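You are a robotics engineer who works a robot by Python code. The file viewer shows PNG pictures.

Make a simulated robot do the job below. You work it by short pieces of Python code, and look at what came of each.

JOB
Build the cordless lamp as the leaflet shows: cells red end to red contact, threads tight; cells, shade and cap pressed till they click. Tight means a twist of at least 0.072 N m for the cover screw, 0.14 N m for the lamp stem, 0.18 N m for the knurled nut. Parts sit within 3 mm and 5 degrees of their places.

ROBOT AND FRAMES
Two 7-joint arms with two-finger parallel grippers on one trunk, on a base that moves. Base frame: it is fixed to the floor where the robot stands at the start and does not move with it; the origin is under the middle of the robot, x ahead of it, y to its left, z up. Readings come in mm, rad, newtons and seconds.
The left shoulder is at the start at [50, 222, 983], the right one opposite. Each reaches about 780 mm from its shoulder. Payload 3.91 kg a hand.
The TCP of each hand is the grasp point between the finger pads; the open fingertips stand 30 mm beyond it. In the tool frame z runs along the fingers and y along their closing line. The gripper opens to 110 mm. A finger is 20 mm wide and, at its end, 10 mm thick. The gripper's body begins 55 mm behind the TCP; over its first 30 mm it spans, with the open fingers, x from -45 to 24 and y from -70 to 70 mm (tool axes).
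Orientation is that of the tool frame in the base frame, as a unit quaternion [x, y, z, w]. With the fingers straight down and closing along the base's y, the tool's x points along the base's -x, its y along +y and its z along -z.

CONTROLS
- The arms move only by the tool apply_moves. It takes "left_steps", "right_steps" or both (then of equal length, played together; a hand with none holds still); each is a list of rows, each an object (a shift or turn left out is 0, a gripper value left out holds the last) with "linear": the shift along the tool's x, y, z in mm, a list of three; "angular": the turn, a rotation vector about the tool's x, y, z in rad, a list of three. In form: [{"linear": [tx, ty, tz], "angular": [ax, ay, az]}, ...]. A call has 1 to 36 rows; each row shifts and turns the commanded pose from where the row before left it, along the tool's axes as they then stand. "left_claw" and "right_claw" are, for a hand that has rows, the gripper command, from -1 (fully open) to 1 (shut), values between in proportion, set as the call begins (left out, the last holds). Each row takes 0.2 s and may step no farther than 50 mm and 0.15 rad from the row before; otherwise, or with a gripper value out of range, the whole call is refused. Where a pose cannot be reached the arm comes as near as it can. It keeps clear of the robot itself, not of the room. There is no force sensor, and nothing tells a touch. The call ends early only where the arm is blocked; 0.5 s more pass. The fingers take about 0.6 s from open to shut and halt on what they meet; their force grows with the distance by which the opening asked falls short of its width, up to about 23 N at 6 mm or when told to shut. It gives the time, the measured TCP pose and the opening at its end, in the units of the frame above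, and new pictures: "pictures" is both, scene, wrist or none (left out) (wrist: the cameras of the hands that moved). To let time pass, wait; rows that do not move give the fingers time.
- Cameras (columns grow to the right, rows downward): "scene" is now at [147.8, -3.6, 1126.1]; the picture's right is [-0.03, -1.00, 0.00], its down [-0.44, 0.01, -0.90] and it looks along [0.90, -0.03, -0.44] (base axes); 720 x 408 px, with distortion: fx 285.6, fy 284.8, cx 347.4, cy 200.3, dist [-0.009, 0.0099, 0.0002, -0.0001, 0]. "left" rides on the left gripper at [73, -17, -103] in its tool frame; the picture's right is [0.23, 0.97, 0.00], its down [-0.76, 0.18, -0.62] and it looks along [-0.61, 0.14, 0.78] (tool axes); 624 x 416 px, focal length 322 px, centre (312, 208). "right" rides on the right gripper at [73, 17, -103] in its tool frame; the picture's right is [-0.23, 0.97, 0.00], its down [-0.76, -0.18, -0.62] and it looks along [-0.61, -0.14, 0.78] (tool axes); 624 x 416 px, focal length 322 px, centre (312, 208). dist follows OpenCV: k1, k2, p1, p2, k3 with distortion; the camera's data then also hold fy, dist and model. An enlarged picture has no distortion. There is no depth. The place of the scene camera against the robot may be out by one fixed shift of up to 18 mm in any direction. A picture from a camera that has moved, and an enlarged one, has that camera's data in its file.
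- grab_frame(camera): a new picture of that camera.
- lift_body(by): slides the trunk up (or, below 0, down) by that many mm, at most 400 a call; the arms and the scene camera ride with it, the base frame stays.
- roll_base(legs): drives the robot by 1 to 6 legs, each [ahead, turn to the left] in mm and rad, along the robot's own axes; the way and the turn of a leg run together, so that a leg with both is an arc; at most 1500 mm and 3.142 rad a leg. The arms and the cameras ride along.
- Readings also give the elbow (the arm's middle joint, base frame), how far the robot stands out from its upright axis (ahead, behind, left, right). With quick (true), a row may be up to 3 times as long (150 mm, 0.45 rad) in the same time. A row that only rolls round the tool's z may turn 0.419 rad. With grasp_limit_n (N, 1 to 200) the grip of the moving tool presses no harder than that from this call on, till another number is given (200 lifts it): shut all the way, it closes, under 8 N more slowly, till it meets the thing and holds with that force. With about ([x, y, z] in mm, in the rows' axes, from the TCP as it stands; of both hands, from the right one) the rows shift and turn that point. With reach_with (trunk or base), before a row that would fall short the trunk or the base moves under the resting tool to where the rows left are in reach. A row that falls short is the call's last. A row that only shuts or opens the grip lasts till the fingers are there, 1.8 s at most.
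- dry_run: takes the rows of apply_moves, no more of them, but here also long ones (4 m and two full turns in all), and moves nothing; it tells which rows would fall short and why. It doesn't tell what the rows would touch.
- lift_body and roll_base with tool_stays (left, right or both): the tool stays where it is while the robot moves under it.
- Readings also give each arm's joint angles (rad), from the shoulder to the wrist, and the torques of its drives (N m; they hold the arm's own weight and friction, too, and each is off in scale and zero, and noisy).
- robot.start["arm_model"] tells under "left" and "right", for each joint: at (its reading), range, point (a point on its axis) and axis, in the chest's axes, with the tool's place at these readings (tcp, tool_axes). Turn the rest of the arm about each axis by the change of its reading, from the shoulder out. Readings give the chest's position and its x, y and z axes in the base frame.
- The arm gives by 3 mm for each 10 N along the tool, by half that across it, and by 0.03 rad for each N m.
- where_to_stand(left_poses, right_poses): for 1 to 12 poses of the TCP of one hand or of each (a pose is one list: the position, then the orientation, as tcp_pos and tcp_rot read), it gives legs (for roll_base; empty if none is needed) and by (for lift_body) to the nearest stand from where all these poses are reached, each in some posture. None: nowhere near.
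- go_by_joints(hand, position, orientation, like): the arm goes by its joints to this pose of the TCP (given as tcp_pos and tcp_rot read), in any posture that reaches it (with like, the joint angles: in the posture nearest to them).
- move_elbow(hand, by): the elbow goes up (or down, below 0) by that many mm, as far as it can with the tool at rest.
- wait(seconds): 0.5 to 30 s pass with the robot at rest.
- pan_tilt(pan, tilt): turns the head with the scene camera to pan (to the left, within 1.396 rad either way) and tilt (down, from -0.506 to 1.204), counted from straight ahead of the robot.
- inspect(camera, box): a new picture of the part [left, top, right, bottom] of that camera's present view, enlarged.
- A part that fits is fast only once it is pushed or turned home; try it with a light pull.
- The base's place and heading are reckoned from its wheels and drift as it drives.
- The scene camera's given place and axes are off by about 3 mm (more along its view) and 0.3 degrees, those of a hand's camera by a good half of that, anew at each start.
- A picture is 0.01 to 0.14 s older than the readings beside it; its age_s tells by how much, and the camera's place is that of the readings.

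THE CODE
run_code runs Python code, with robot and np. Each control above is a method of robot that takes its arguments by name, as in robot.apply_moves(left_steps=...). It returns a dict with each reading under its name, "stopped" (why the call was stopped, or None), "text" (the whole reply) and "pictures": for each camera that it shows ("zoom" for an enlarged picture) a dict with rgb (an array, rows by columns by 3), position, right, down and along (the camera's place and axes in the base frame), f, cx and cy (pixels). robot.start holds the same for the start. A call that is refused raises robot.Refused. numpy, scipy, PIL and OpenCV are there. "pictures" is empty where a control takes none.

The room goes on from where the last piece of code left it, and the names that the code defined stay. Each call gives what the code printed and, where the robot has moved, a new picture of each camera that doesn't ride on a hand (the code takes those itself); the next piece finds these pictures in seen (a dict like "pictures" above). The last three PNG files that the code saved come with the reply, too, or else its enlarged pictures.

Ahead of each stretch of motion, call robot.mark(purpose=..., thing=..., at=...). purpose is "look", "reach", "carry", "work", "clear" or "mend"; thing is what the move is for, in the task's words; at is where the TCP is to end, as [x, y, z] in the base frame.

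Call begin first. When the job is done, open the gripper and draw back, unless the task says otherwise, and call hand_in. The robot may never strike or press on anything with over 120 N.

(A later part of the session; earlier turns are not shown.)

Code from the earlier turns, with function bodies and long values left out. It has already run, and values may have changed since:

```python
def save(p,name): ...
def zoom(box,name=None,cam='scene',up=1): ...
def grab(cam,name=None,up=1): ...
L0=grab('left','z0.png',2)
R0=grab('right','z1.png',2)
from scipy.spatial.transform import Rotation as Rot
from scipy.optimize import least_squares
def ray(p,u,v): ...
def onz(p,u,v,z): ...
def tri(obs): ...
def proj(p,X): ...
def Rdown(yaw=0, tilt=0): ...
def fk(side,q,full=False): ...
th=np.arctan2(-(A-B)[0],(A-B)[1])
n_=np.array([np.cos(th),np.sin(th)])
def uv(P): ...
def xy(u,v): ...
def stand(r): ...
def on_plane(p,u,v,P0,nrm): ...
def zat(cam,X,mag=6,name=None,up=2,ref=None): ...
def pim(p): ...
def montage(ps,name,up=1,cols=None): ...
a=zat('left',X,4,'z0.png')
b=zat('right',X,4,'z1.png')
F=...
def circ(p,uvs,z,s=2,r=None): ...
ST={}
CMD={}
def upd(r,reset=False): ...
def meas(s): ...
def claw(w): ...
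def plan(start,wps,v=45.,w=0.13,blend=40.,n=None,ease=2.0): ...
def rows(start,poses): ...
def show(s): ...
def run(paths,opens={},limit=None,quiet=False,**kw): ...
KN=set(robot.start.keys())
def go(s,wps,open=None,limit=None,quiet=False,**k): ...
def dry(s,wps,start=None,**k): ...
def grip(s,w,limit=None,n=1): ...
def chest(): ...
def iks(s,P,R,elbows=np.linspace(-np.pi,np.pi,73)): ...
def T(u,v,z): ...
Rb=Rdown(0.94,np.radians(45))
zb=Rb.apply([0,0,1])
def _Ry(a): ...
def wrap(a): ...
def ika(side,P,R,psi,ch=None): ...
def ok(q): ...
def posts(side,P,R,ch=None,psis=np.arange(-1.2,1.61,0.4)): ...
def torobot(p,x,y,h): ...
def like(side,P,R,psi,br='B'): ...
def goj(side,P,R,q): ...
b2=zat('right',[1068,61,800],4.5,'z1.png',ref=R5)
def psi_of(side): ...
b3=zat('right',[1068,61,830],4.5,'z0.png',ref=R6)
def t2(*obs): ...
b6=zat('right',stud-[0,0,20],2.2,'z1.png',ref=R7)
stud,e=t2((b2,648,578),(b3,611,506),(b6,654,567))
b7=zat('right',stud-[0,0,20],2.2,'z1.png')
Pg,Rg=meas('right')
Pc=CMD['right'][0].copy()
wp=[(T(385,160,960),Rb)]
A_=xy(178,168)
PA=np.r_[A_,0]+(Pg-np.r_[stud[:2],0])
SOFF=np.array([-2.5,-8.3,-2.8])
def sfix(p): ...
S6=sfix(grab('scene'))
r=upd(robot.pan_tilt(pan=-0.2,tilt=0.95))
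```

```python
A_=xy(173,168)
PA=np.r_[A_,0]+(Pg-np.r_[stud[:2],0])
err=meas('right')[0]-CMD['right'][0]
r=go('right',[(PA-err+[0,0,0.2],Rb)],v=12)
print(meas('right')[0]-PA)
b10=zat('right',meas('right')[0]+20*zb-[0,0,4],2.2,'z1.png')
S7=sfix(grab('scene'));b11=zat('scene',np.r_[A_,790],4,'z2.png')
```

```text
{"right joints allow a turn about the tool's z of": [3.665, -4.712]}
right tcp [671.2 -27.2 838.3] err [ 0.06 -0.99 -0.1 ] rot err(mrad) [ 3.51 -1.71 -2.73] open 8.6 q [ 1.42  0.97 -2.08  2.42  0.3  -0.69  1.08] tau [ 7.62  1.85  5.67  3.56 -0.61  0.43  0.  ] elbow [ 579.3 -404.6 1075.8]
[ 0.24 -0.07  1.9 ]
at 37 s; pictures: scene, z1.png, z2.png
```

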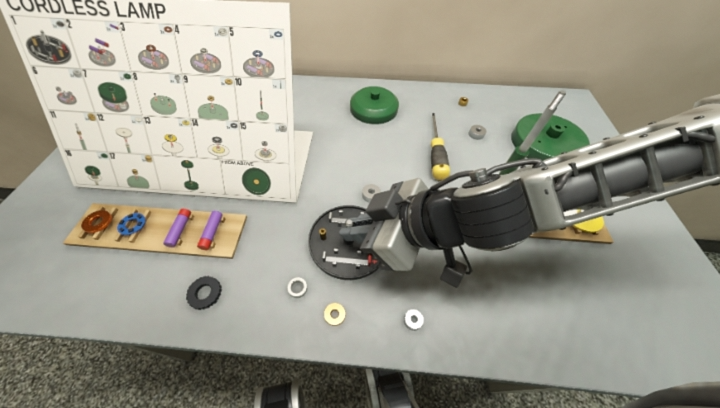

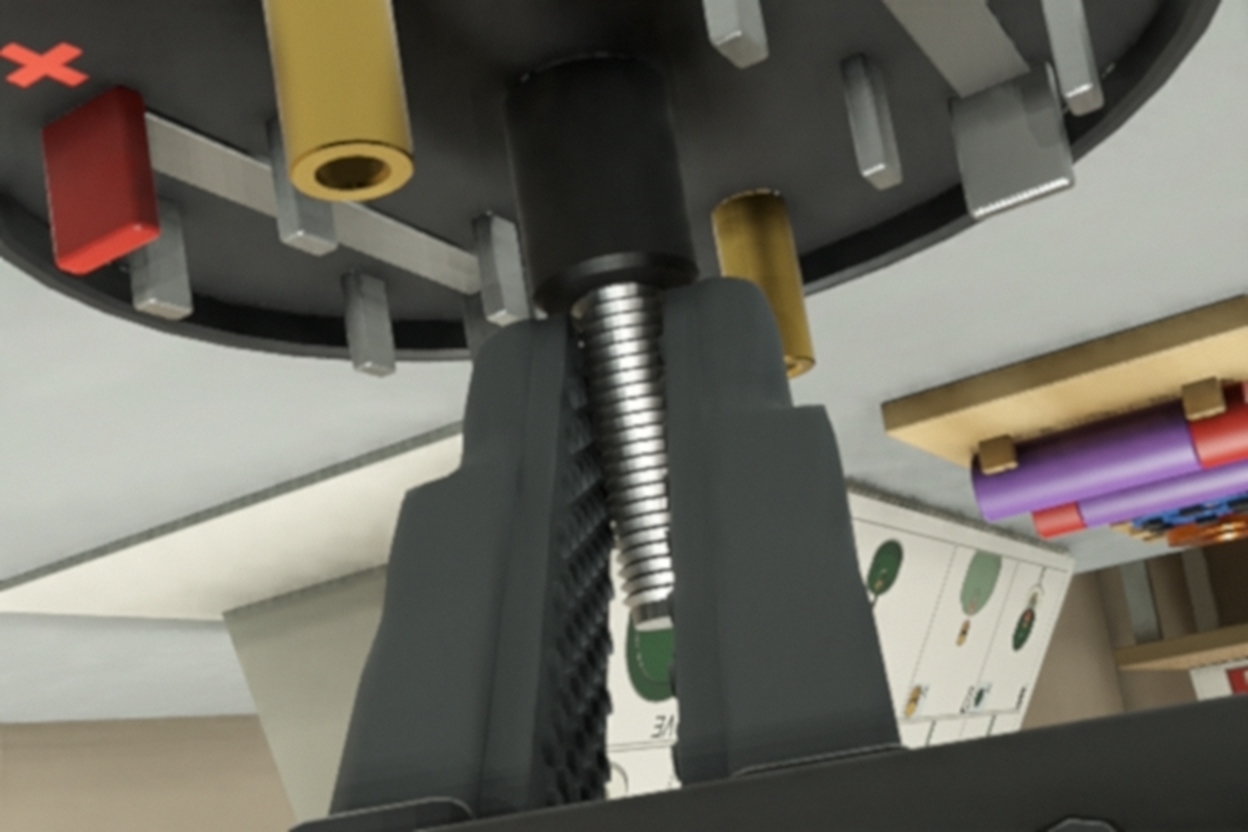

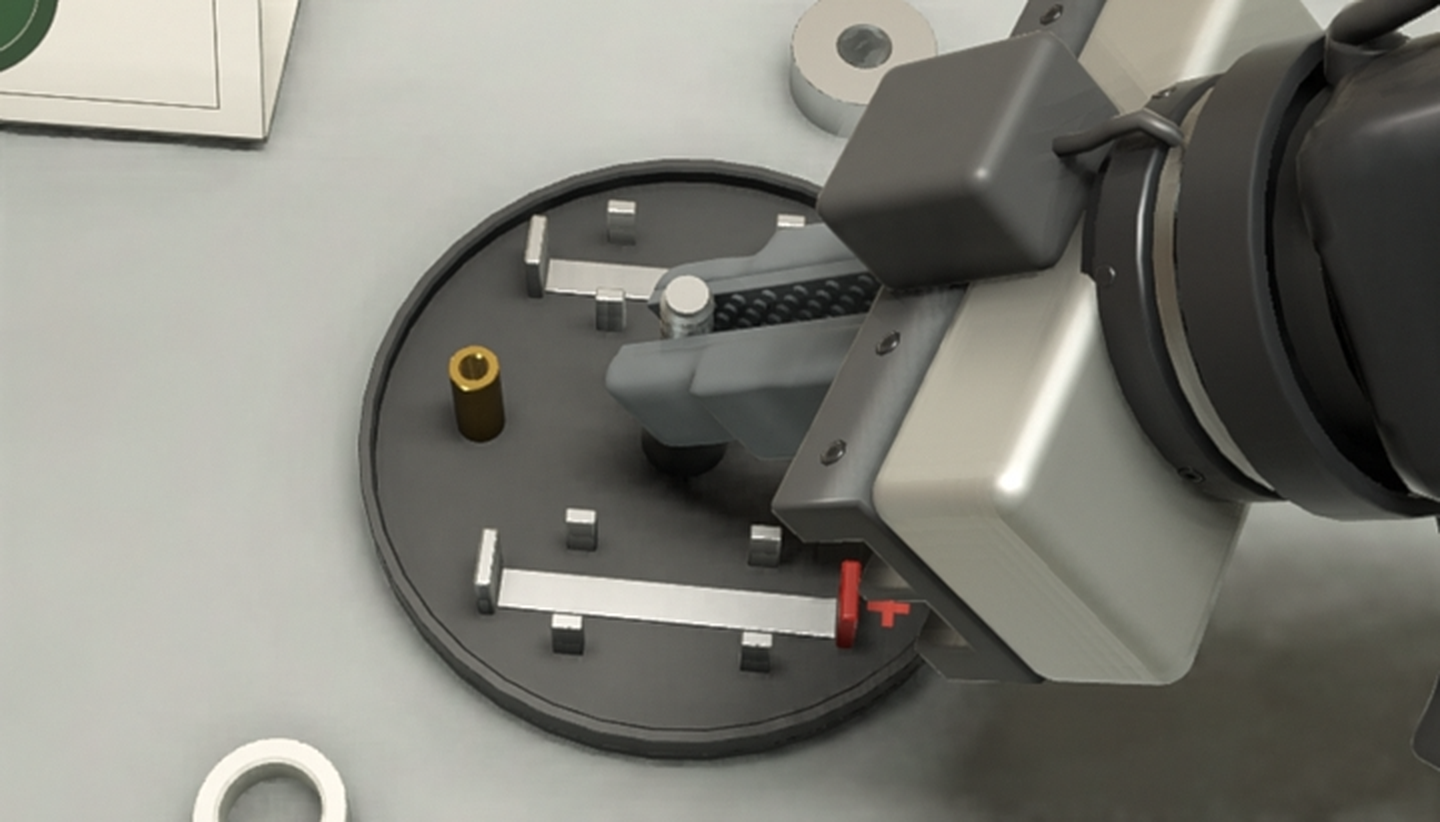

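```python
KN|={"right joints allow a turn about the tool's z of","left joints allow a turn about the tool's z of"}
r=go('right',[(CMD['right'][0]-[0,0,2.4],Rb)],v=12)
print(meas('right')[0]-PA)
robot.mark(purpose='clear',thing='lamp base plate',at=[float(x) for x in T(400,-10,1090)])
r=grip('right',45)
b10=zat('right',meas('right')[0]+20*zb-[0,0,4],2.2,'z1.png')
S7=sfix(grab('scene'))
c1=sfix(zat('scene',T(165,435,793),5,'z2.png',ref=S7))
L7=grab('left')
c2=zat('left',T(165,435,793),5,'z0.png',ref=L7)
```

```text
right tcp [671.2 -27.3 835.7] err [ 0.06 -1.09 -0.3 ] rot err(mrad) [3.15 1.39 1.13] open 8.6 q [ 1.42  0.97 -2.08  2.41  0.3  -0.69  1.08] tau [ 7.65  0.83  5.    2.81 -0.49  0.37 -0.08] elbow [ 579.4 -404.3 1076.5]
[ 0.24 -0.17 -0.7 ]
right tcp [670.9 -27.9 834.1] err [-0.24 -1.69 -1.9 ] rot err(mrad) [3.15 1.39 1.13] open 44.5 q [ 1.41  0.97 -2.08  2.41  0.29 -0.69  1.08] tau [ 7.12  1.47  5.22  2.97 -0.53  0.42 -0.01] elbow [ 578.9 -403.5 1074.6]
at 38 s; pictures: scene, z1.png, z2.png, z0.png
```

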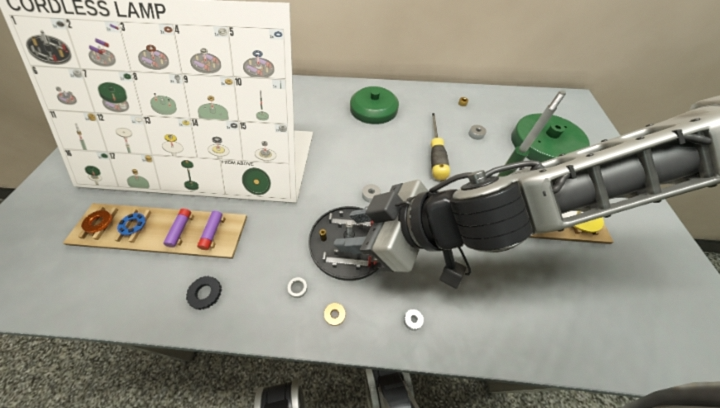

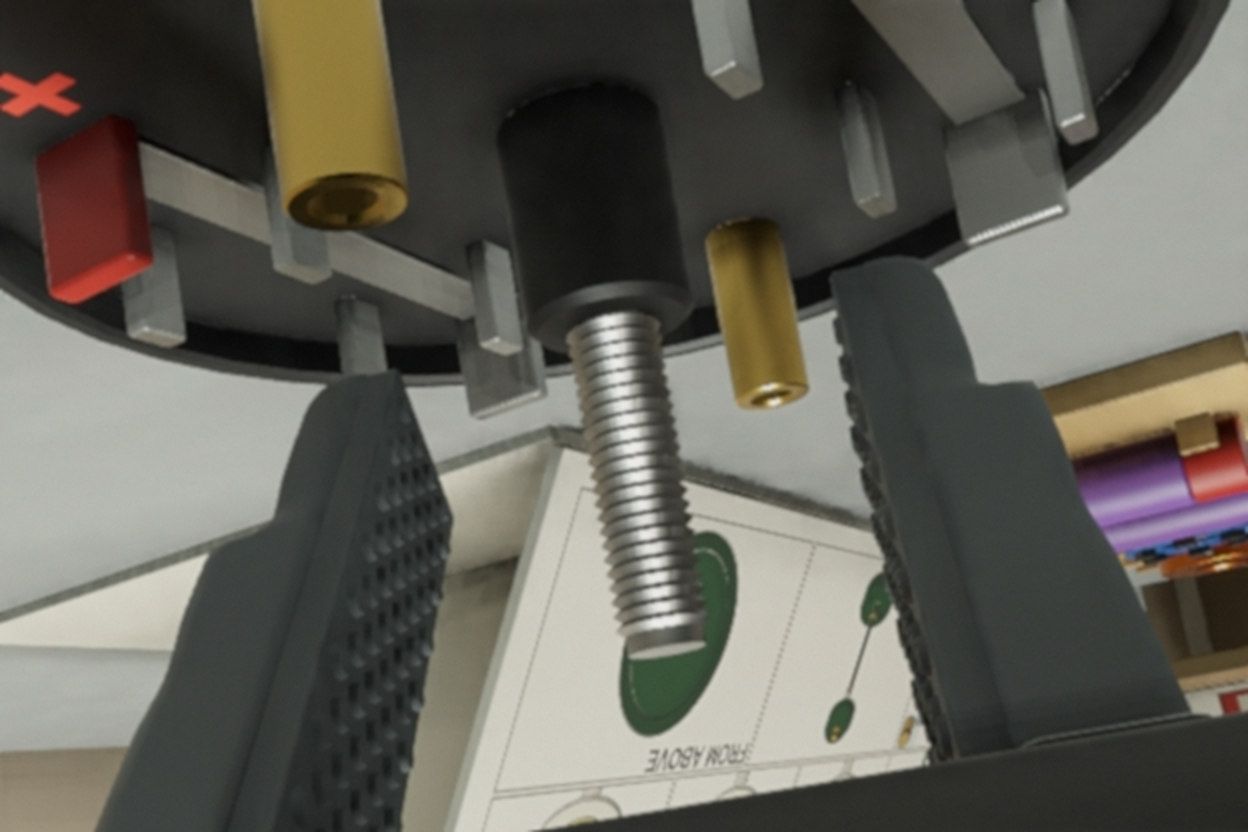

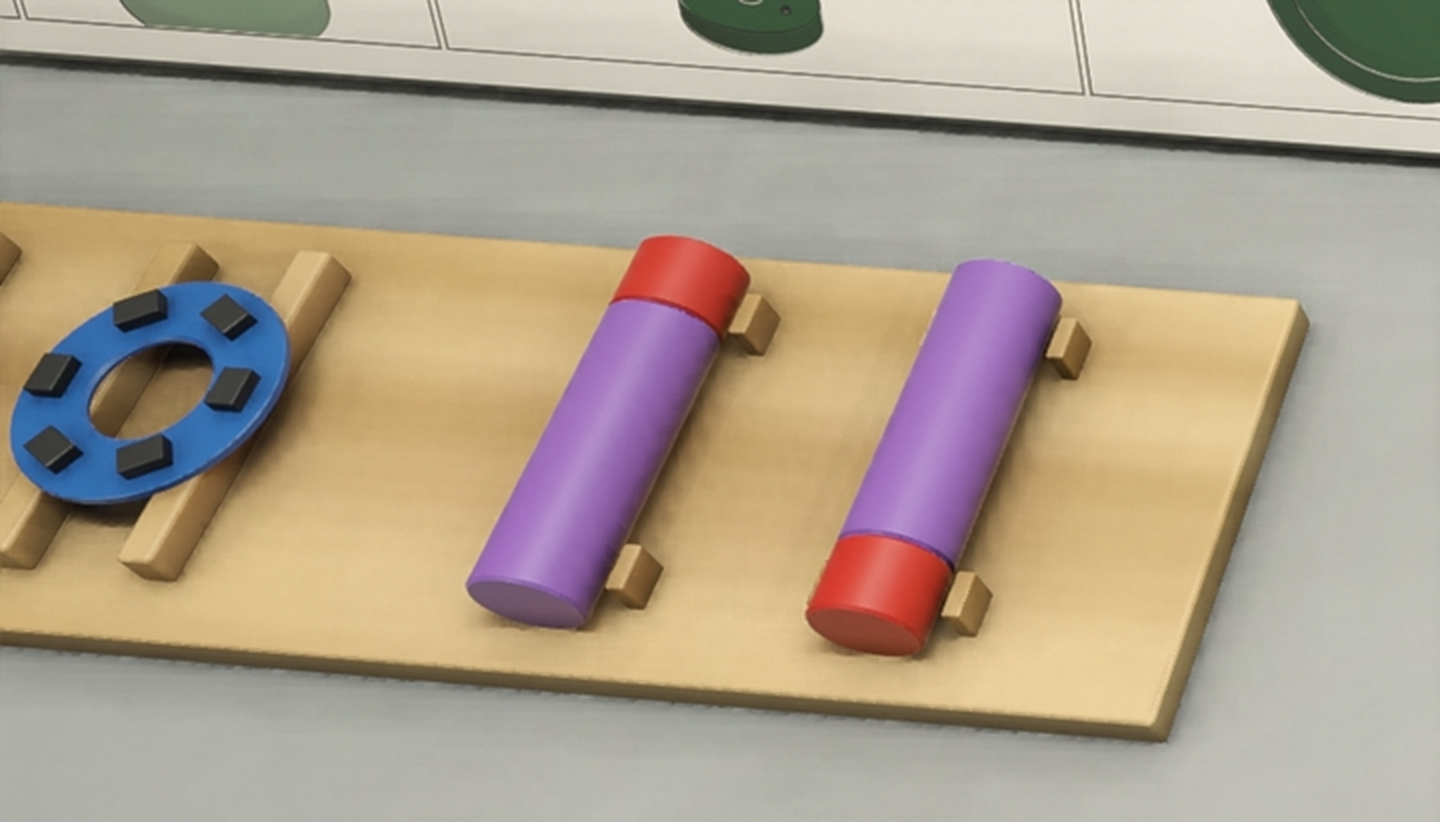

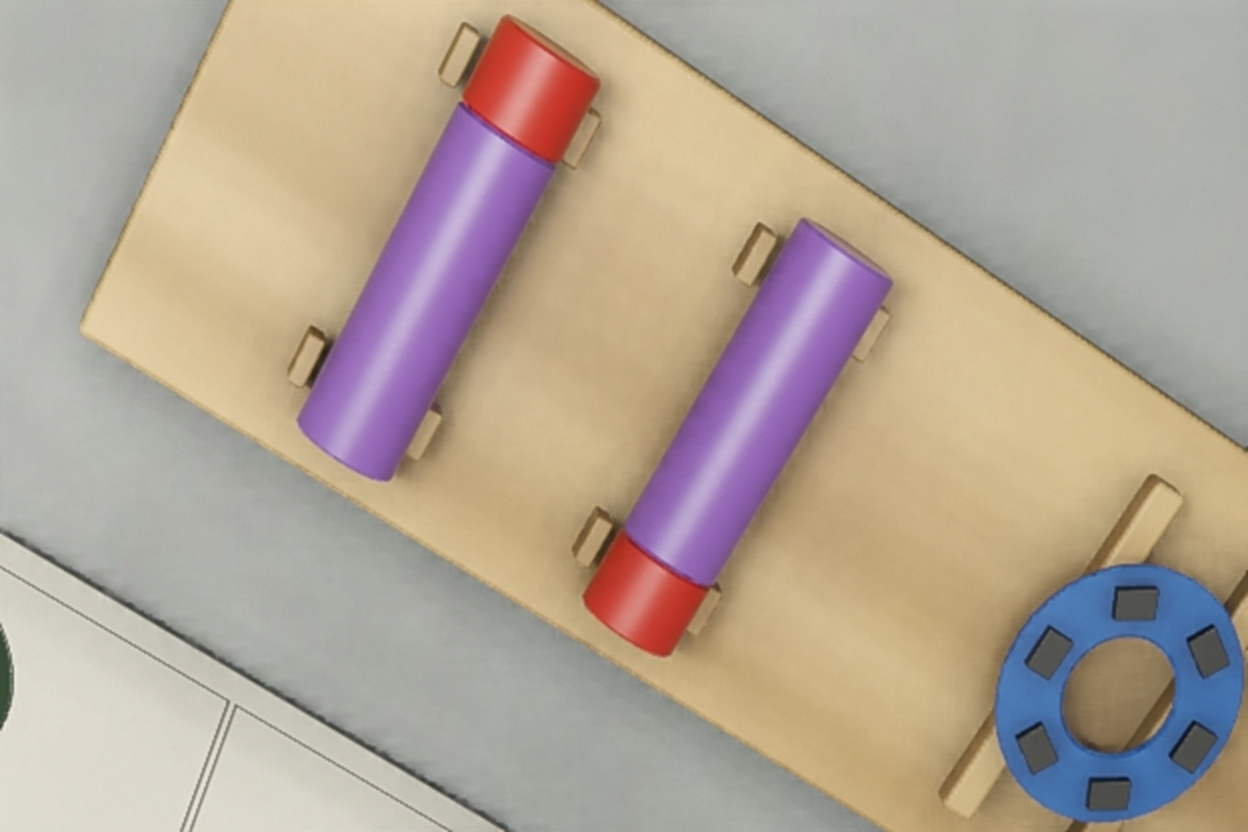

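```python
def cellfit(p,cs,z):
    P=[onz(p,u/2,v/2,z) for u,v in cs];a=(P[0]+P[1])/2;b=(P[2]+P[3])/2
    return (a+b)/2,np.arctan2(*(b-a)[1::-1]),np.linalg.norm(b-a),np.linalg.norm(P[0]-P[1]),np.linalg.norm(P[2]-P[3])
C1=cellfit(c2,[(503,17),(600,78),(388,480),(298,425)],793);C2=cellfit(c2,[(803,219),(892,281),(668,656),(584,600)],793)
print(C1,uv(C1[0]));print(C2,uv(C2[0]))
print('board corner',t2((c2,81,330),(c1,1298,301)))
print('cell1');posts('left',C1[0]+[0,0,23],Rdown(C1[1]),psis=[0,0.3,0.6])
print('cell2');posts('left',C2[0]+[0,0,23],Rdown(C2[1]+np.pi),psis=[0,0.3,0.6])
print('A');posts('left',T(173,168,815),Rdown(th+np.pi/2),psis=[0,0.3,0.6])
print('coil');posts('left',T(165,607,815),Rdown(th),psis=[0,0.3,0.6])
Rp=Rdown(0.2,0.1)
print('park');posts('right',T(400,-10,1090),Rp,psis=[0,0.3,0.6])
Pr=CMD['right'][0]
wpr=[(Pr+[0,0,70]+np.r_[n_*10,0],Rb),(T(250,150,1040),Rdown(0.7,0.5)),(T(400,-10,1090),Rp)]
dry('right',wpr,blend=60)
wpl=[(C1[0]+[0,0,110],Rdown(C1[1]))]
dry('left',wpl)
```

```text
(array([730.43, 209.8 , 793.  ]), np.float64(-0.2612468008502717), np.float64(64.99006824735572), np.float64(17.236464124726908), np.float64(17.007377959814693)) [161.44 398.47]
(array([745.  , 263.34, 793.  ]), np.float64(-0.26395846679922746), np.float64(64.85963344738298), np.float64(17.379092057641166), np.float64(17.317681968256082)) [161.09 453.95]
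board corner (array([758.05, 154.73, 778.62]), [1.11, 1.11])
cell1
0 elb [ -29.  610. 1057.] [ 1.34  0.75 -1.65  1.93  1.32 -1.41  0.92] | [ 1.34  0.75 -1.65  1.93 -1.82  1.41 -2.22]
0.3 elb [  -8.  601. 1122.] [ 1.65  0.69 -2.03  1.93  1.48 -1.16  0.96] | [ 1.65  0.69 -2.03  1.93 -1.66  1.16 -2.18]
0.6 elb [  12.  574. 1181.] [ 1.89  0.55 -2.35  1.93  1.64 -0.91  0.96] | [ 1.89  0.55 -2.35  1.93 -1.5   0.91 -2.18]
cell2
0 elb [ -63.  629. 1057.] [ 1.3   0.88 -1.59  1.89  1.33 -1.41 -2.4 ] | [ 1.3   0.88 -1.59  1.89 -1.81  1.41  0.74]
0.3 elb [ -42.  624. 1121.] [ 1.65  0.82 -2.04  1.89  1.49 -1.17 -2.36] | [ 1.65  0.82 -2.04  1.89 -1.65  1.17  0.78]
0.6 elb [ -18.  600. 1179.] [ 1.91  0.68 -2.4   1.89  1.67 -0.92 -2.36] | [ 1.91  0.68 -2.4   1.89 -1.47  0.92  0.78]
A
0 elb [  94.  441. 1057.] [ 1.4   0.04 -1.75  1.66  1.38 -1.4   2.93] | [ 1.4   0.04 -1.75  1.66 -1.76  1.4  -0.21]
0.3 elb [ 103.  426. 1115.] [ 1.61 -0.02 -1.96  1.66  1.57 -1.18  2.95] | [ 1.61 -0.02 -1.96  1.66 -1.57  1.18 -0.19]
0.6 elb [ 103.  396. 1168.] [ 1.8  -0.13 -2.15  1.66  1.78 -0.96  2.93] | [ 1.8  -0.13 -2.15  1.66 -1.36  0.96 -0.22]
coil
0 elb [-116.  648. 1057.] [ 1.2   1.07 -1.42  1.57  1.39 -1.4   0.21] | [ 1.2   1.07 -1.42  1.57 -1.75  1.4  -2.93]
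0.3 elb [-100.  649. 1112.] [ 1.62  1.04 -2.    1.57  1.6  -1.19  0.23] | [ 1.62  1.04 -2.    1.57 -1.54  1.19 -2.91]
0.6 elb [ -75.  635. 1163.] [ 1.92  0.91 -2.46  1.57  1.82 -0.97  0.2 ] | [ 1.92  0.91 -2.46  1.57 -1.32  0.97 -2.94]
park
0 elb [ 184. -211. 1198.] [ 2.01  0.87 -1.68  1.39  1.77 -1.75  0.36] | [ 2.01  0.87 -1.68  1.39 -1.37  1.75 -2.78] | [-1.14  2.27  1.46  1.39  1.77 -1.75  0.36] | [-1.14  2.27  1.46  1.39 -1.37  1.75 -2.78]
0.3 elb [ 165. -205. 1245.] [ 2.27  0.81 -2.11  1.39  2.   -1.56  0.3 ] | [ 2.27  0.81 -2.11  1.39 -1.14  1.56 -2.84] | [-0.87  2.34  1.03  1.39  2.   -1.56  0.3 ] | [-0.87  2.34  1.03  1.39 -1.14  1.56 -2.84]
0.6 elb [ 147. -184. 1289.] [ 2.47  0.68 -2.48  1.39  2.24 -1.39  0.2 ] | [ 2.47  0.68 -2.48  1.39 -0.91  1.39 -2.95] | [-0.68  2.46  0.67  1.39  2.24 -1.39  0.2 ] | [-0.68  2.46  0.67  1.39 -0.91  1.39 -2.95]
12 every row is in reach
11 every row is in reach
at 38 s; pictures: scene
```

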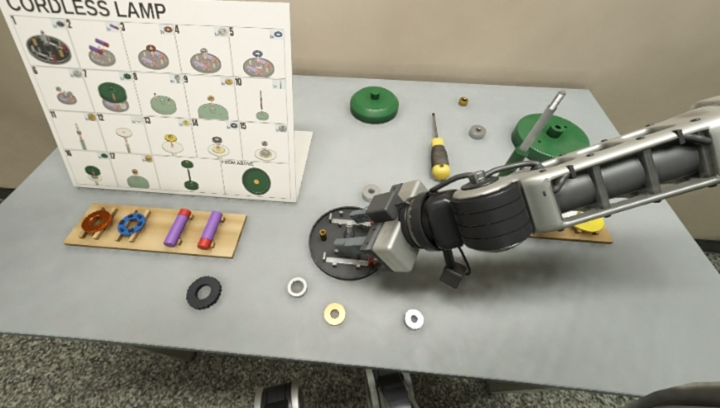

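```python
robot.mark(purpose='reach',thing='first cell',at=[float(x) for x in C1[0]+[0,0,23]])
pr=plan(CMD['right'],wpr,blend=60);pl=plan(CMD['left'],wpl,n=len(pr)+1)
r=run({'right':pr,'left':pl},{'left':40})
L8=grab('left','z0.png',2)
d1=zat('left',C1[0],3,'z1.png',ref=L8)
S8=sfix(grab('scene'));d2=sfix(zat('scene',np.r_[A_,795],5,'z2.png',ref=S8))
```

```text
right tcp [ 850.7 -248.7 1088.9] err [ 0.33 -0.93 -1.1 ] rot err(mrad) [ 1.74 -0.44  6.79] open 44.5 q [ 2.23  0.82 -2.04  1.38  1.96 -1.59  0.3 ] tau [11.85 -2.96  6.27 -1.79 -0.19  0.19 -0.02] elbow [ 573.2 -376.5 1234.9]
left tcp [731.3 212.4 901.6] err [ 0.87  2.6  -1.4 ] rot err(mrad) [-5.69  2.76  2.62] open 39.8 q [ 1.92  0.7  -2.05  1.99 -1.42  1.24 -2.23] tau [ 9.7   0.24  4.66  0.2  -0.08 -0.12  0.11] elbow [ 604.6  457.1 1180. ]
at 41 s; pictures: scene, z0.png, z1.png, z2.png
```

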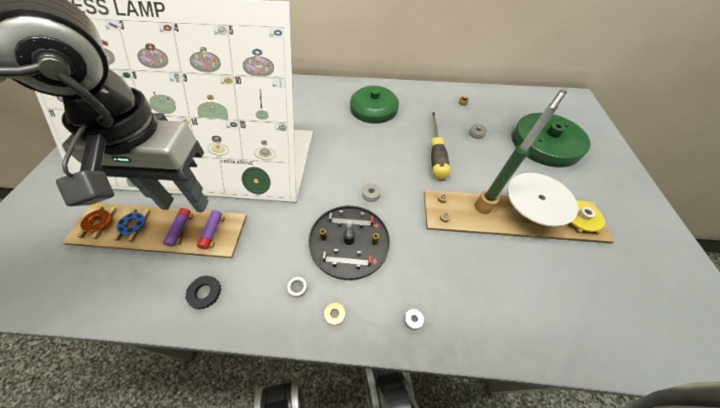

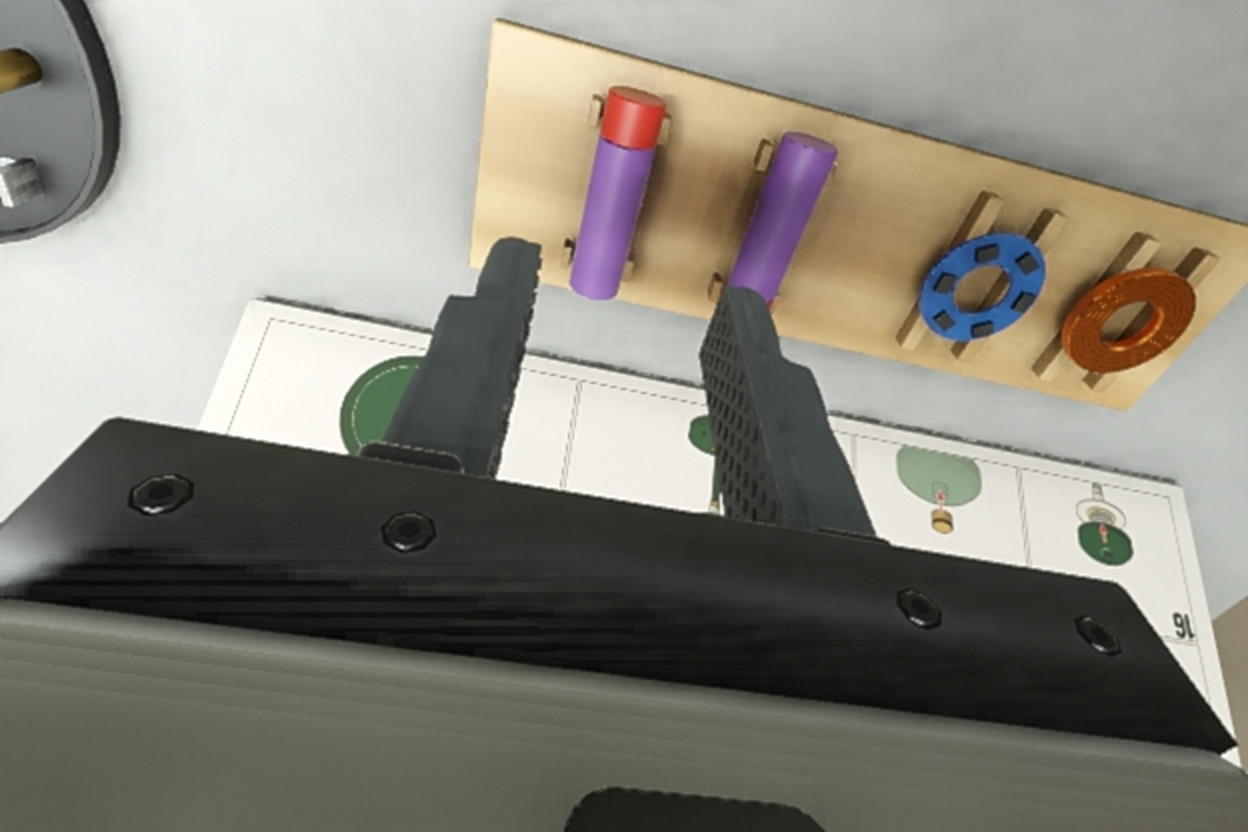

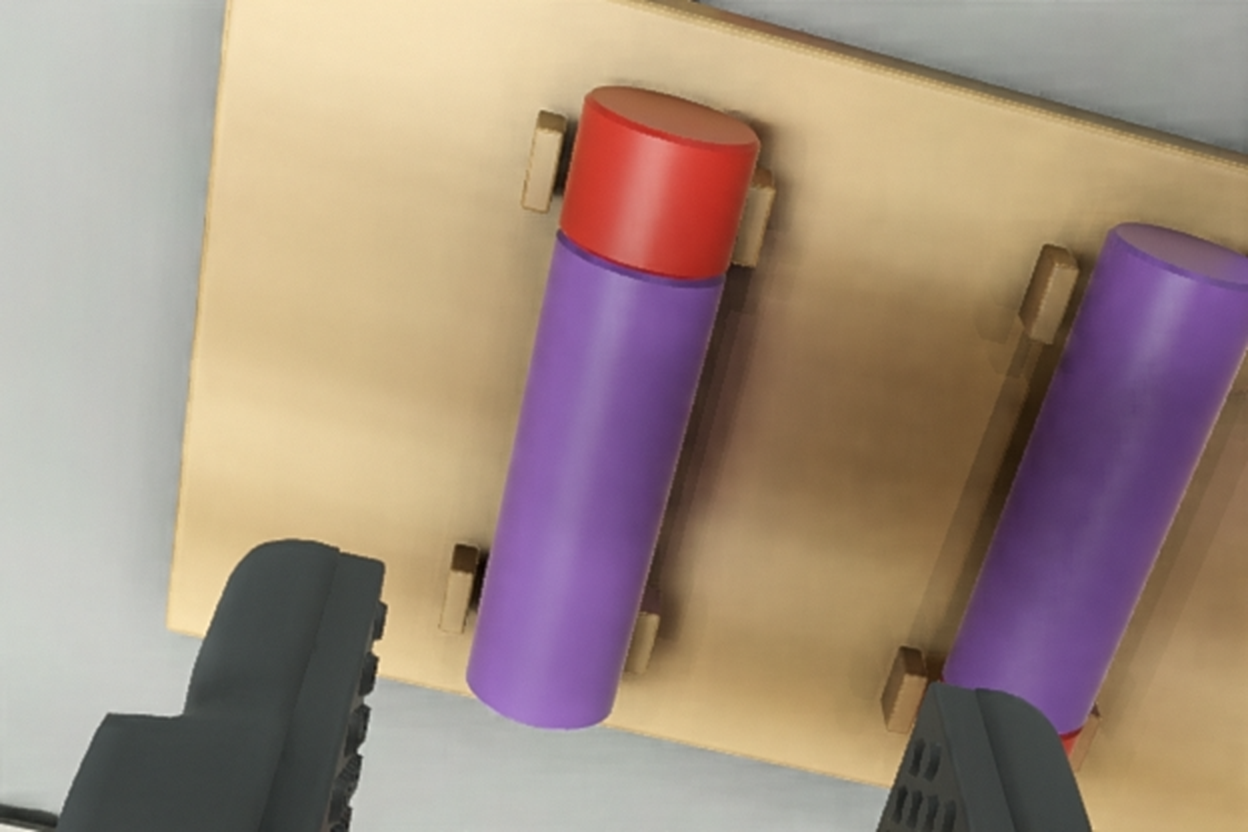

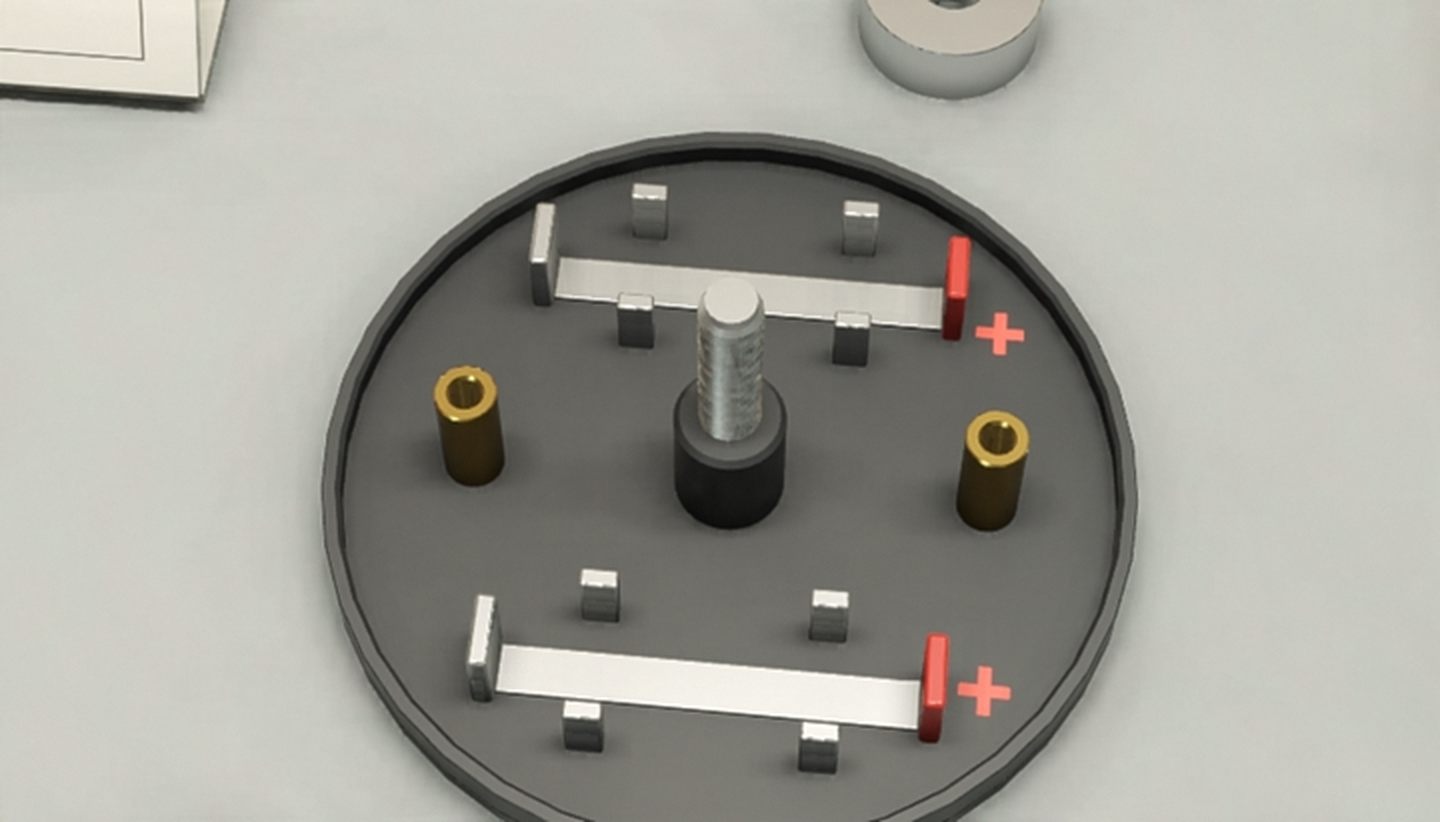

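```python
def mountR(side):
    s=1 if side=='left' else -1; a=0.2300;h,v=0.6237,0.7817
    al=np.array([-h*np.cos(a),s*h*np.sin(a),v]);ri=np.array([s*np.sin(a),np.cos(a),0]);al/=np.linalg.norm(al)
    return np.c_[ri,np.cross(al,ri),al]
MP={'left':np.array([73,-17,-103.]),'right':np.array([73,17,-103.])}
def toolpose(p,side):
    Rc=np.c_[p['right'],p['down'],p['along']];R=Rot.from_matrix(Rc@mountR(side).T)
    return np.array(p['position'])-R.apply(MP[side]),R
def intool(p,side):
    P,R=toolpose(p,side);q=dict(p);q['position']=R.inv().apply(p['position']-P)
    for k in('right','down','along'):q[k]=R.inv().apply(p[k])
    return q
rr=robot.grab_frame(camera='left');print(rr['text'],list(rr.keys()))
for s in('left','right'):
    g=grab(s);P,R=toolpose(g,s);Pm_,Rm_=meas(s);print(s,R.inv().apply(P-Pm_),(R.inv()*Rm_).as_rotvec()*1000)
f1=zoom([215,105,319,174.3],'z0.png',cam='left',up=2);f2=zoom([320,130,424,199.3],'z1.png',cam='left',up=2)
```

```text
taken ['stopped', 'text', 'taken', 'pictures']
left [ 0.72 -1.52  0.16] [ 0.11 -2.21  0.85]
right [ 0.1  -0.91  0.04] [-0.4  0.  -1.7]
at 41 s; pictures: z0.png, z1.png
```

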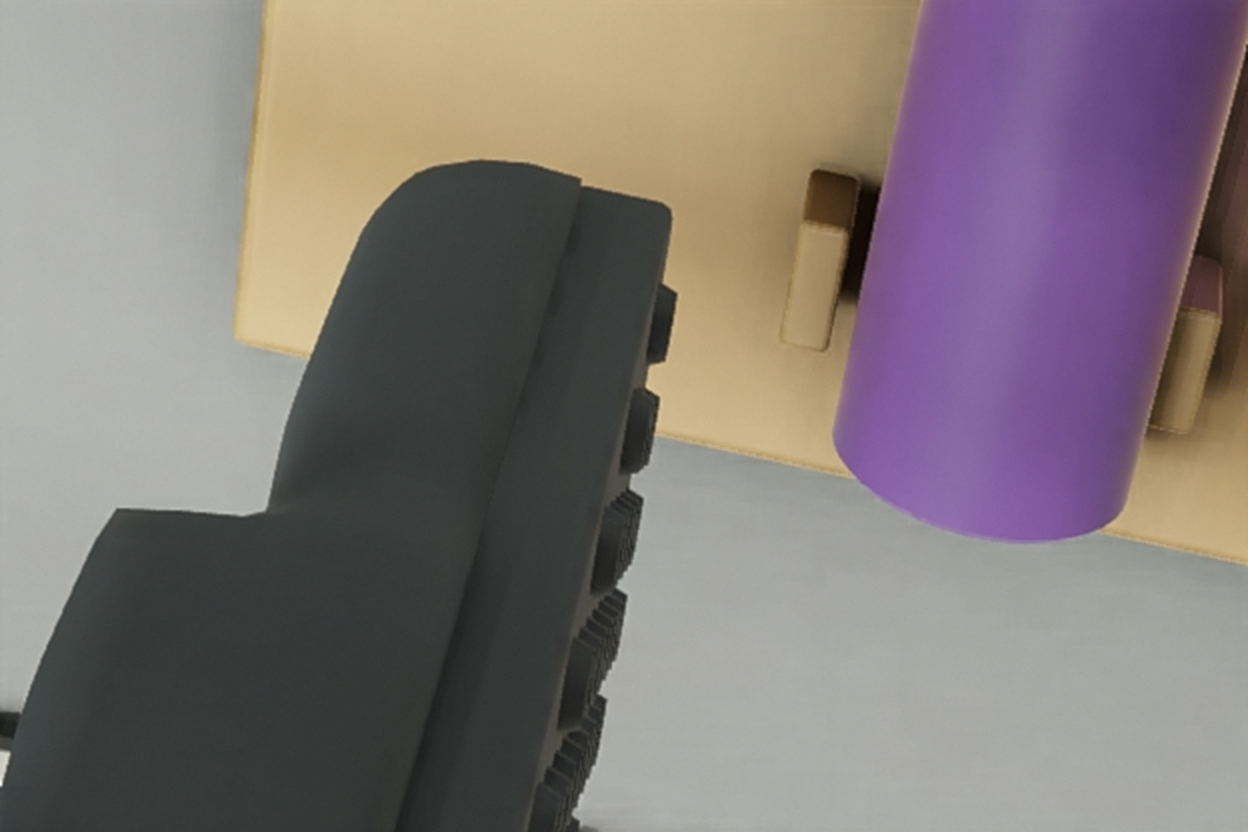

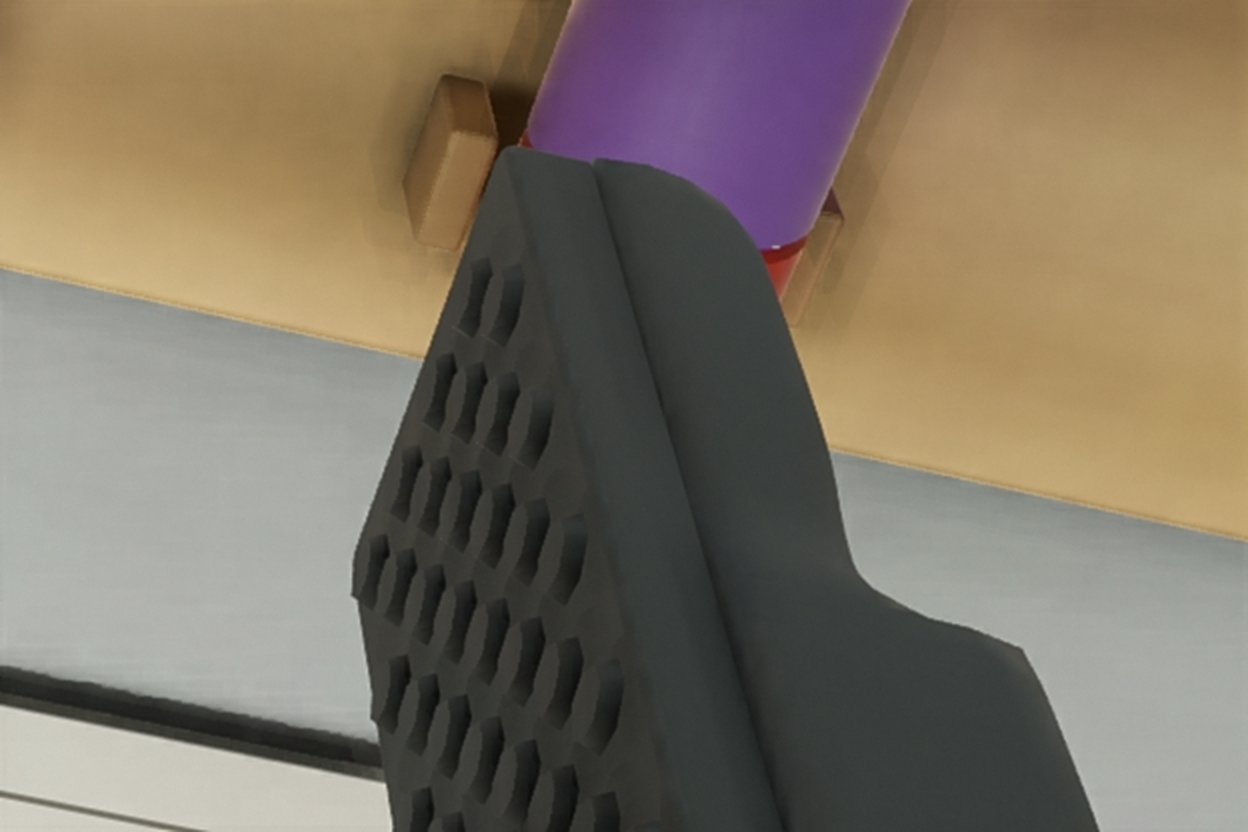

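```python
def fkw(side):
    c,C=chest();P,R=fk(side,ST[side+'_joint angles']);return C@P+c,Rot.from_matrix(C@R)
def cmp(s):
    g=grab(s);P,R=toolpose(g,s);Pm_,Rm_=meas(s);Pf,Rf=fkw(s);c=CMD[s]
    print(s,'read-cmd',Pm_-c[0],'cam-cmd',P-c[0],'fk-cmd',Pf-c[0],'| cam-read(tool)',R.inv().apply(P-Pm_),(R.inv()*Rm_).as_rotvec()*1000,'chest',chest()[0])
r=upd(robot.wait(seconds=0.5))
cmp('left');cmp('right')
F1=intool(f1,'left');F2=intool(f2,'left');F0=intool(L0,'left')
w=39.8
def ony(p,u,v,y): return on_plane(p,u/2,v/2,[0,y,0],[0,1,0])
print('on z=30',onz(F1,671/2,206/2,30),onz(F2,508/2,146/2,30),onz(F2,353/2,565/2,30))
print('110 on z=30',onz(F0,377/2,208/2,30),onz(F0,377/2,289/2,30),onz(F0,868/2,316/2,30),onz(F0,832/2,379/2,30))
F0=intool(R0,'right')
print('right 110 on z=30',onz(F0,388/2,316/2,30),onz(F0,423/2,379/2,30),onz(F0,868/2,212/2,30),onz(F0,868/2,289/2,30))
```

```text
left read-cmd [ 0.87  2.5  -1.  ] cam-cmd [-0.25  1.2  -1.11] fk-cmd [-0.46  1.12 -0.71] | cam-read(tool) [ 0.75 -1.53  0.12] [-2.03 -1.33 -0.74] chest [ 337.5   48.4 1110.4]
right read-cmd [ 0.33 -0.73 -1.1 ] cam-cmd [ 0.32 -1.69 -1.17] fk-cmd [ 0.27 -0.32 -0.6 ] | cam-read(tool) [ 0.21 -0.93  0.04] [ 1.05 -0.86 -1.62] chest [ 337.5   48.4 1110.4]
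on z=30 [ 12.2  -21.14  30.  ] [12.16 20.74 30.  ] [-7.22 20.65 30.  ]
110 on z=30 [ 12.27 -56.08  30.  ] [ -7.07 -56.17  30.  ] [12.04 56.19 30.  ] [-6.7  55.63 30.  ]
right 110 on z=30 [ 11.61 -54.36  30.  ] [ -7.1  -53.91  30.  ] [11.54 55.47 30.  ] [-6.9 55.5 30. ]
at 42 s; pictures: scene
```

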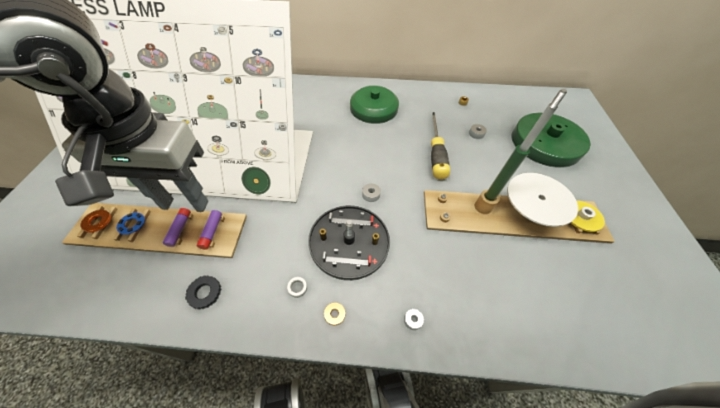

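```python
DM={'left':np.array([-2.5,0.1,0.,0,0,0]),'right':np.array([-0.65,-0.3,-3.1,0,0,0])}
def fx(p,side,d=None):
    if side=='scene': return sfix(p)
    d=DM[side] if d is None else d
    P,R=toolpose(p,side);q=dict(p);q['position']=np.array(p['position'])+R.apply(d[:3])
    Q=Rot.from_rotvec(R.apply(d[3:]))
    for k in('right','down','along'):q[k]=Q.apply(p[k])
    q['tool']=(P,R);q['raw']=p;q['side']=side
    return q
Lf=lambda p:fx(p,'left');Rf=lambda p:fx(p,'right')
for l,r_,s in F: print(t2((Lf(a),*l),(Rf(b),*r_)))
print('stud',t2((Rf(b2),648,578),(Rf(b3),611,506),(Rf(b6),654,567),(Rf(b7),661,607)))
print('so1',t2((Rf(b2),787,538),(Rf(b3),745,388),(Rf(b6),745,405),(Rf(b7),765,356)))
print('so2',t2((Rf(b2),434,321),(Rf(b6),411,188),(Rf(b7),335,158)))
print('corner now',t2((Lf(c2),81,330),(Lf(d1),167,628)),t2((Lf(c2),81,330),(Lf(f1),234,340)))
print('peg',t2((Lf(c2),289,378),(Lf(d1),441,629)),t2((Lf(c2),439,76),(Lf(d1),521,206)),t2((Lf(c2),732,276),(Lf(d1),1019,312)))
print('cell red face',t2((Lf(c2),552,47),(Lf(d1),672,115)))
```

```text
(array([758.96, 153.61, 785.66]), [0.07, 0.07])
(array([777.08,  74.72, 788.75]), [0.15, 0.15])
(array([806.22, 128.87, 813.77]), [0.12, 0.12])
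(array([807.87, 190.09, 789.62]), [0.22, 0.22])
stud (array([1069.25,   59.04,  841.48]), [0.62, 0.98, 0.15, 0.31])
so1 (array([1080.57,   99.73,  806.16]), [0.76, 0.9, 0.06, 0.44])
so2 (array([1057.78,   18.51,  807.47]), [0.32, 0.24, 0.1])
corner now (array([756.42, 155.52, 794.59]), [0.78, 0.78]) (array([756.35, 155.53, 794.96]), [0.79, 0.79])
peg (array([753.46, 188.98, 802.86]), [0.97, 0.97]) (array([707.16, 200.97, 809.85]), [0.69, 0.69]) (array([725.68, 255.12, 783.13]), [1.68, 1.68])
cell red face (array([699.03, 215.69, 813.33]), [1.0, 1.0])
at 42 s; pictures: none, as the robot has not moved
```

```python
GN=['hs','ds','ho','cx','cy1','cy2','hc','kx','ky','hk','px','py','hf']
G0=dict(hs=63,ds=43,ho=28,cx=18,cy1=25,cy2=46,hc=19,kx=35,ky=35,hk=20,px=43,py=31,hf=5)
def bpt(nm,g):
    if nm=='stud': return [0,0,g['hs']]
    if nm=='soR': return [g['ds'],0,g['ho']]
    if nm=='soL': return [-g['ds'],0,g['ho']]
    sy=1 if nm[0]=='f' else -1; k=nm[1:]
    return {'red':[g['kx'],sy*g['ky'],g['hk']],'grey':[-g['kx'],sy*g['ky'],g['hk']],'ir':[g['cx'],sy*g['cy1'],g['hc']],'ig':[-g['cx'],sy*g['cy1'],g['hc']],
            'or':[g['cx'],sy*g['cy2'],g['hc']],'og':[-g['cx'],sy*g['cy2'],g['hc']],'plus':[g['px'],sy*g['py'],g['hf']]}[k]
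OB=[(0,Rf(b2),dict(stud=(648,578),soR=(434,321),soL=(787,538),nred=(607,149),ngrey=(898,347),nor=(726,143),nog=(878,248),nir=(634,239),nig=(786,342),nplus=(541,79),fred=(333,458),fgrey=(620,616),fir=(444,448),fig=(591,535),fog=(515,613),fplus=(299,366),**{'for':(370,533)})),
(0,Rf(b3),dict(stud=(611,506),soL=(745,388),fgrey=(442,441),fig=(435,315),fir=(238,135),fog=(277,407),nig=(838,78),ngrey=(1002,129),**{'for':(72,245)})),
(0,Rf(b6),dict(stud=(654,567),soR=(411,188),soL=(745,405),fplus=(174,128),fred=(219,274),fog=(415,407),fir=(371,274),fig=(524,359),fgrey=(531,423),nir=(701,107),nig=(822,229),nog=(975,159),ngrey=(937,253),nor=(877,17),**{'for':(252,334)})),
(1,d2,dict(stud=(731,301),soL=(465,393),soR=(997,438),fgrey=(543,233),fred=(959,265),fog=(650,190),fig=(636,300),fir=(852,318),fplus=(1000,333),ngrey=(483,632),nred=(936,671),nig=(599,578),nir=(830,598),nog=(582,711),nor=(819,732),nplus=(984,691),**{'for':(861,208)})),
(1,Rf(b10),dict(stud=(665,648),soR=(349,201),soL=(770,395),fplus=(40,94),fred=(103,275),fir=(303,270),fig=(500,341),fgrey=(508,405),nir=(736,79),nig=(875,205),nog=(1079,128),ngrey=(1016,226),**{'for':(158,333)}))]
def pert(p,d):
    q=dict(p);q['position']=p['position']+d[:3];Q=Rot.from_rotvec(d[3:]*1e-3)
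    for k in('right','down','along'):q[k]=Q.apply(p[k])
    return q
def res(x):
    g=dict(zip(GN,x[:13]));B=[x[13:16],x[16:19]];z0=x[19];o=[ (g['hf']-5)*10]
    for i,(k,p,ob) in enumerate(OB):
        d=x[20+6*i:26+6*i];q=pert(p,d);sc=4 if i==3 else 1
        X=Rot.from_euler('z',B[k][2]).apply([bpt(n,g) for n in ob])+[B[k][0],B[k][1],z0]
        o+=list(((proj(q,X)*2-np.array(list(ob.values())))/2).ravel())+list(d[:3]/(0.8*sc))+list(d[3:]/(2.5*sc))
    return np.array(o)
x0=np.r_[[G0[k] for k in GN],1069,59,th-np.pi/2,A_,th-np.pi/2,778,np.zeros(30)]
f=least_squares(res,x0);x=f.x;GB=dict(zip(GN,x[:13]));print({k:round(v,2) for k,v in GB.items()});print(x[13:20]);print(x[20:].reshape(-1,6));print(np.sqrt(np.mean(f.fun**2)))
J=f.jac;print('sd',np.sqrt(np.diag(np.linalg.inv(J.T@J)))[:20])
q=pert(d2,x[38:44])
print('rim bottom etc')
for z in (778,779,780,781): print(z,circ(pert(Rf(b2),x[20:26]),[(240,290),(290,170),(370,88),(470,22),(850,32),(940,125)],z))
```

```text
{'hs': np.float64(62.3), 'ds': np.float64(41.81), 'ho': np.float64(27.22), 'cx': np.float64(17.9), 'cy1': np.float64(25.1), 'cy2': np.float64(46.97), 'hc': np.float64(17.65), 'kx': np.float64(34.65), 'ky': np.float64(35.98), 'hk': np.float64(19.23), 'px': np.float64(42.85), 'py': np.float64(32.47), 'hf': np.float64(5.0)}
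[1070.7    60.07   -1.83  681.4   -13.71   -1.84  779.01]
[[ 0.04 -0.07  0.33  0.13 -1.99 -0.68]
 [ 0.03  0.54  0.31  0.87 -1.58  0.58]
 [-0.07 -0.47 -0.08  0.12 -3.39  0.17]
 [ 9.4  -0.26 -2.36  2.64 -1.63  3.95]
 [-0.59  0.02 -0.41 -0.53 -0.93  0.57]]
0.5444204100367982
sd [0.32 0.19 0.25 0.09 0.11 0.19 0.23 0.15 0.15 0.23 0.22 0.19 0.1  0.89 0.9  0.   0.92 0.91 0.   0.82]
rim bottom etc
778 (array([1072.77,   61.64]), 66.16, 0.21)
779 (array([1072.1 ,   61.14]), 66.01, 0.21)
780 (array([1071.42,   60.63]), 65.86, 0.21)
781 (array([1070.75,   60.13]), 65.7, 0.21)
at 42 s; pictures: none, as the robot has not moved
```

```python
TZ=780.
SOFF=SOFF+Rot.from_euler('z',-0.021).apply([9.4,-0.26,-2.36]);SROT=np.array([2.64,-1.63,3.95])
def sfix(p):
    p=p.get('raw',p);q=pert(p,np.r_[Rot.from_euler('z',ST['robot x, y, heading'][2]).apply(SOFF),SROT]);q['raw']=p;q['side']='scene';return q
BASE=dict(c=x[16:18].copy(),a=x[18],z=x[19])
def bw(p): return Rot.from_euler('z',BASE['a']).apply(p)+np.r_[BASE['c'],BASE['z']]
F2=intool(f2,'left');F8=intool(L8,'left')
for p,u,v in((F2,508,146),(F2,852,560),(F2,1020,648),(F8,810,366),(F8,874,535)):
    print(on_plane(p,u/2,v/2,[12.2,0,0],[1,0,0]))
def cylfit(p,left,right,z,r=9.):
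    """horizontal cylinder at axis height z from two silhouette point lists; returns point,angle,r"""
    def rs(k):
        a=np.array([np.cos(k[1]),np.sin(k[1]),0]);nn=np.array([-a[1],a[0],0]);P0=np.r_[X0[:2],z]+k[0]*nn;o=[]
        for u,v in left+right:
            oo,d=ray(p,u/2,v/2);m=np.cross(d,a);m/=np.linalg.norm(m);o.append(abs((oo-P0)@m)-k[2])
        return o
    L=[onz(p,u/2,v/2,z) for u,v in left];Rr=[onz(p,u/2,v/2,z) for u,v in right]
    X0=(np.mean(L,0)+np.mean(Rr,0))/2;d=L[-1]-L[0]
    f=least_squares(rs,[0,np.arctan2(d[1],d[0]),r]);k=f.x
    return X0+k[0]*np.array([-np.sin(k[1]),np.cos(k[1]),0]),k[1],k[2]
D1=Lf(d1)
P0,an,rr=cylfit(D1,[(557,240),(512,460),(469,672)],[(723,290),(670,490),(613,702)],795);print(P0,an,rr)
e0=onz(D1,672/2,115/2,795);print(e0,np.linalg.norm(onz(D1,586/2,100/2,795)-onz(D1,759/2,138/2,795)))
a_=np.array([np.cos(an),np.sin(an),0]);cc=P0+a_*((e0-P0)@a_+32.5);print(cc,C1[0])
print('far top check',proj(D1,cc+32.5*a_+[0,0,9])*2)
```

```text
[12.2  20.72 29.92]
[12.2  29.35  4.34]
[12.2  34.46  0.91]
[12.2  34.64  1.65]
[ 12.2   34.01 -41.55]
[739.82 205.17 795.  ] -0.2658479224960099 8.854361403509431
[702.29 215.02 795.  ] 17.590572078535892
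[733.74 206.83 795.  ] [730.43 209.8  793.  ]
far top check [536.82 728.62]
at 42 s; pictures: none, as the robot has not moved
```

```python
LOG=[]
def now(s):
    g=grab(s);P,R=toolpose(g,s);LOG.append((s,P,R,CMD[s],meas(s),list(ST[s+'_joint angles'])));return P,R
def adj(s,P,R,rot=True):
    """command that makes the camera-derived tool pose land on P,R if the present error persists"""
    Pn,Rn=now(s);c=CMD[s]
    return (np.array(P)-(Pn-c[0]),(c[1]*Rn.inv()*R) if rot else R)
def rep(s,P=None,R=None):
    Pn,Rn=now(s)
    print(s,'cam pose',Pn,'tilt(mrad)',Rn.apply([0,0,1])[:2]*1000,'miss',None if P is None else Pn-P,None if R is None else (Rn*R.inv()).as_rotvec()*1000)
    return Pn,Rn
Pt=np.r_[cc[:2],820.];Rt=Rdown(an)
r=go('left',[adj('left',Pt,Rt)],open=30,v=25)
rep('left',Pt,Rt)
e1=Lf(zat('left',cc,2,'z0.png'))
```

```text
left tcp [732.9 205.2 820.2] err [-1.09 -0.43 -0.91] rot err(mrad) [-3.34  4.04  4.87] open 30.0 q [ 1.73  0.63 -2.12  1.91 -1.6   1.11 -2.18] tau [ 9.72 -0.17  4.52  0.46 -0.06 -0.17  0.13] elbow [ 626.4  440.2 1142.2]
left cam pose [733.62 204.1  820.16] tilt(mrad) [-1.71  4.26] miss [-0.12 -2.73  0.16] [ 4.26  1.71 -2.24]
at 43 s; pictures: scene, z0.png
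```

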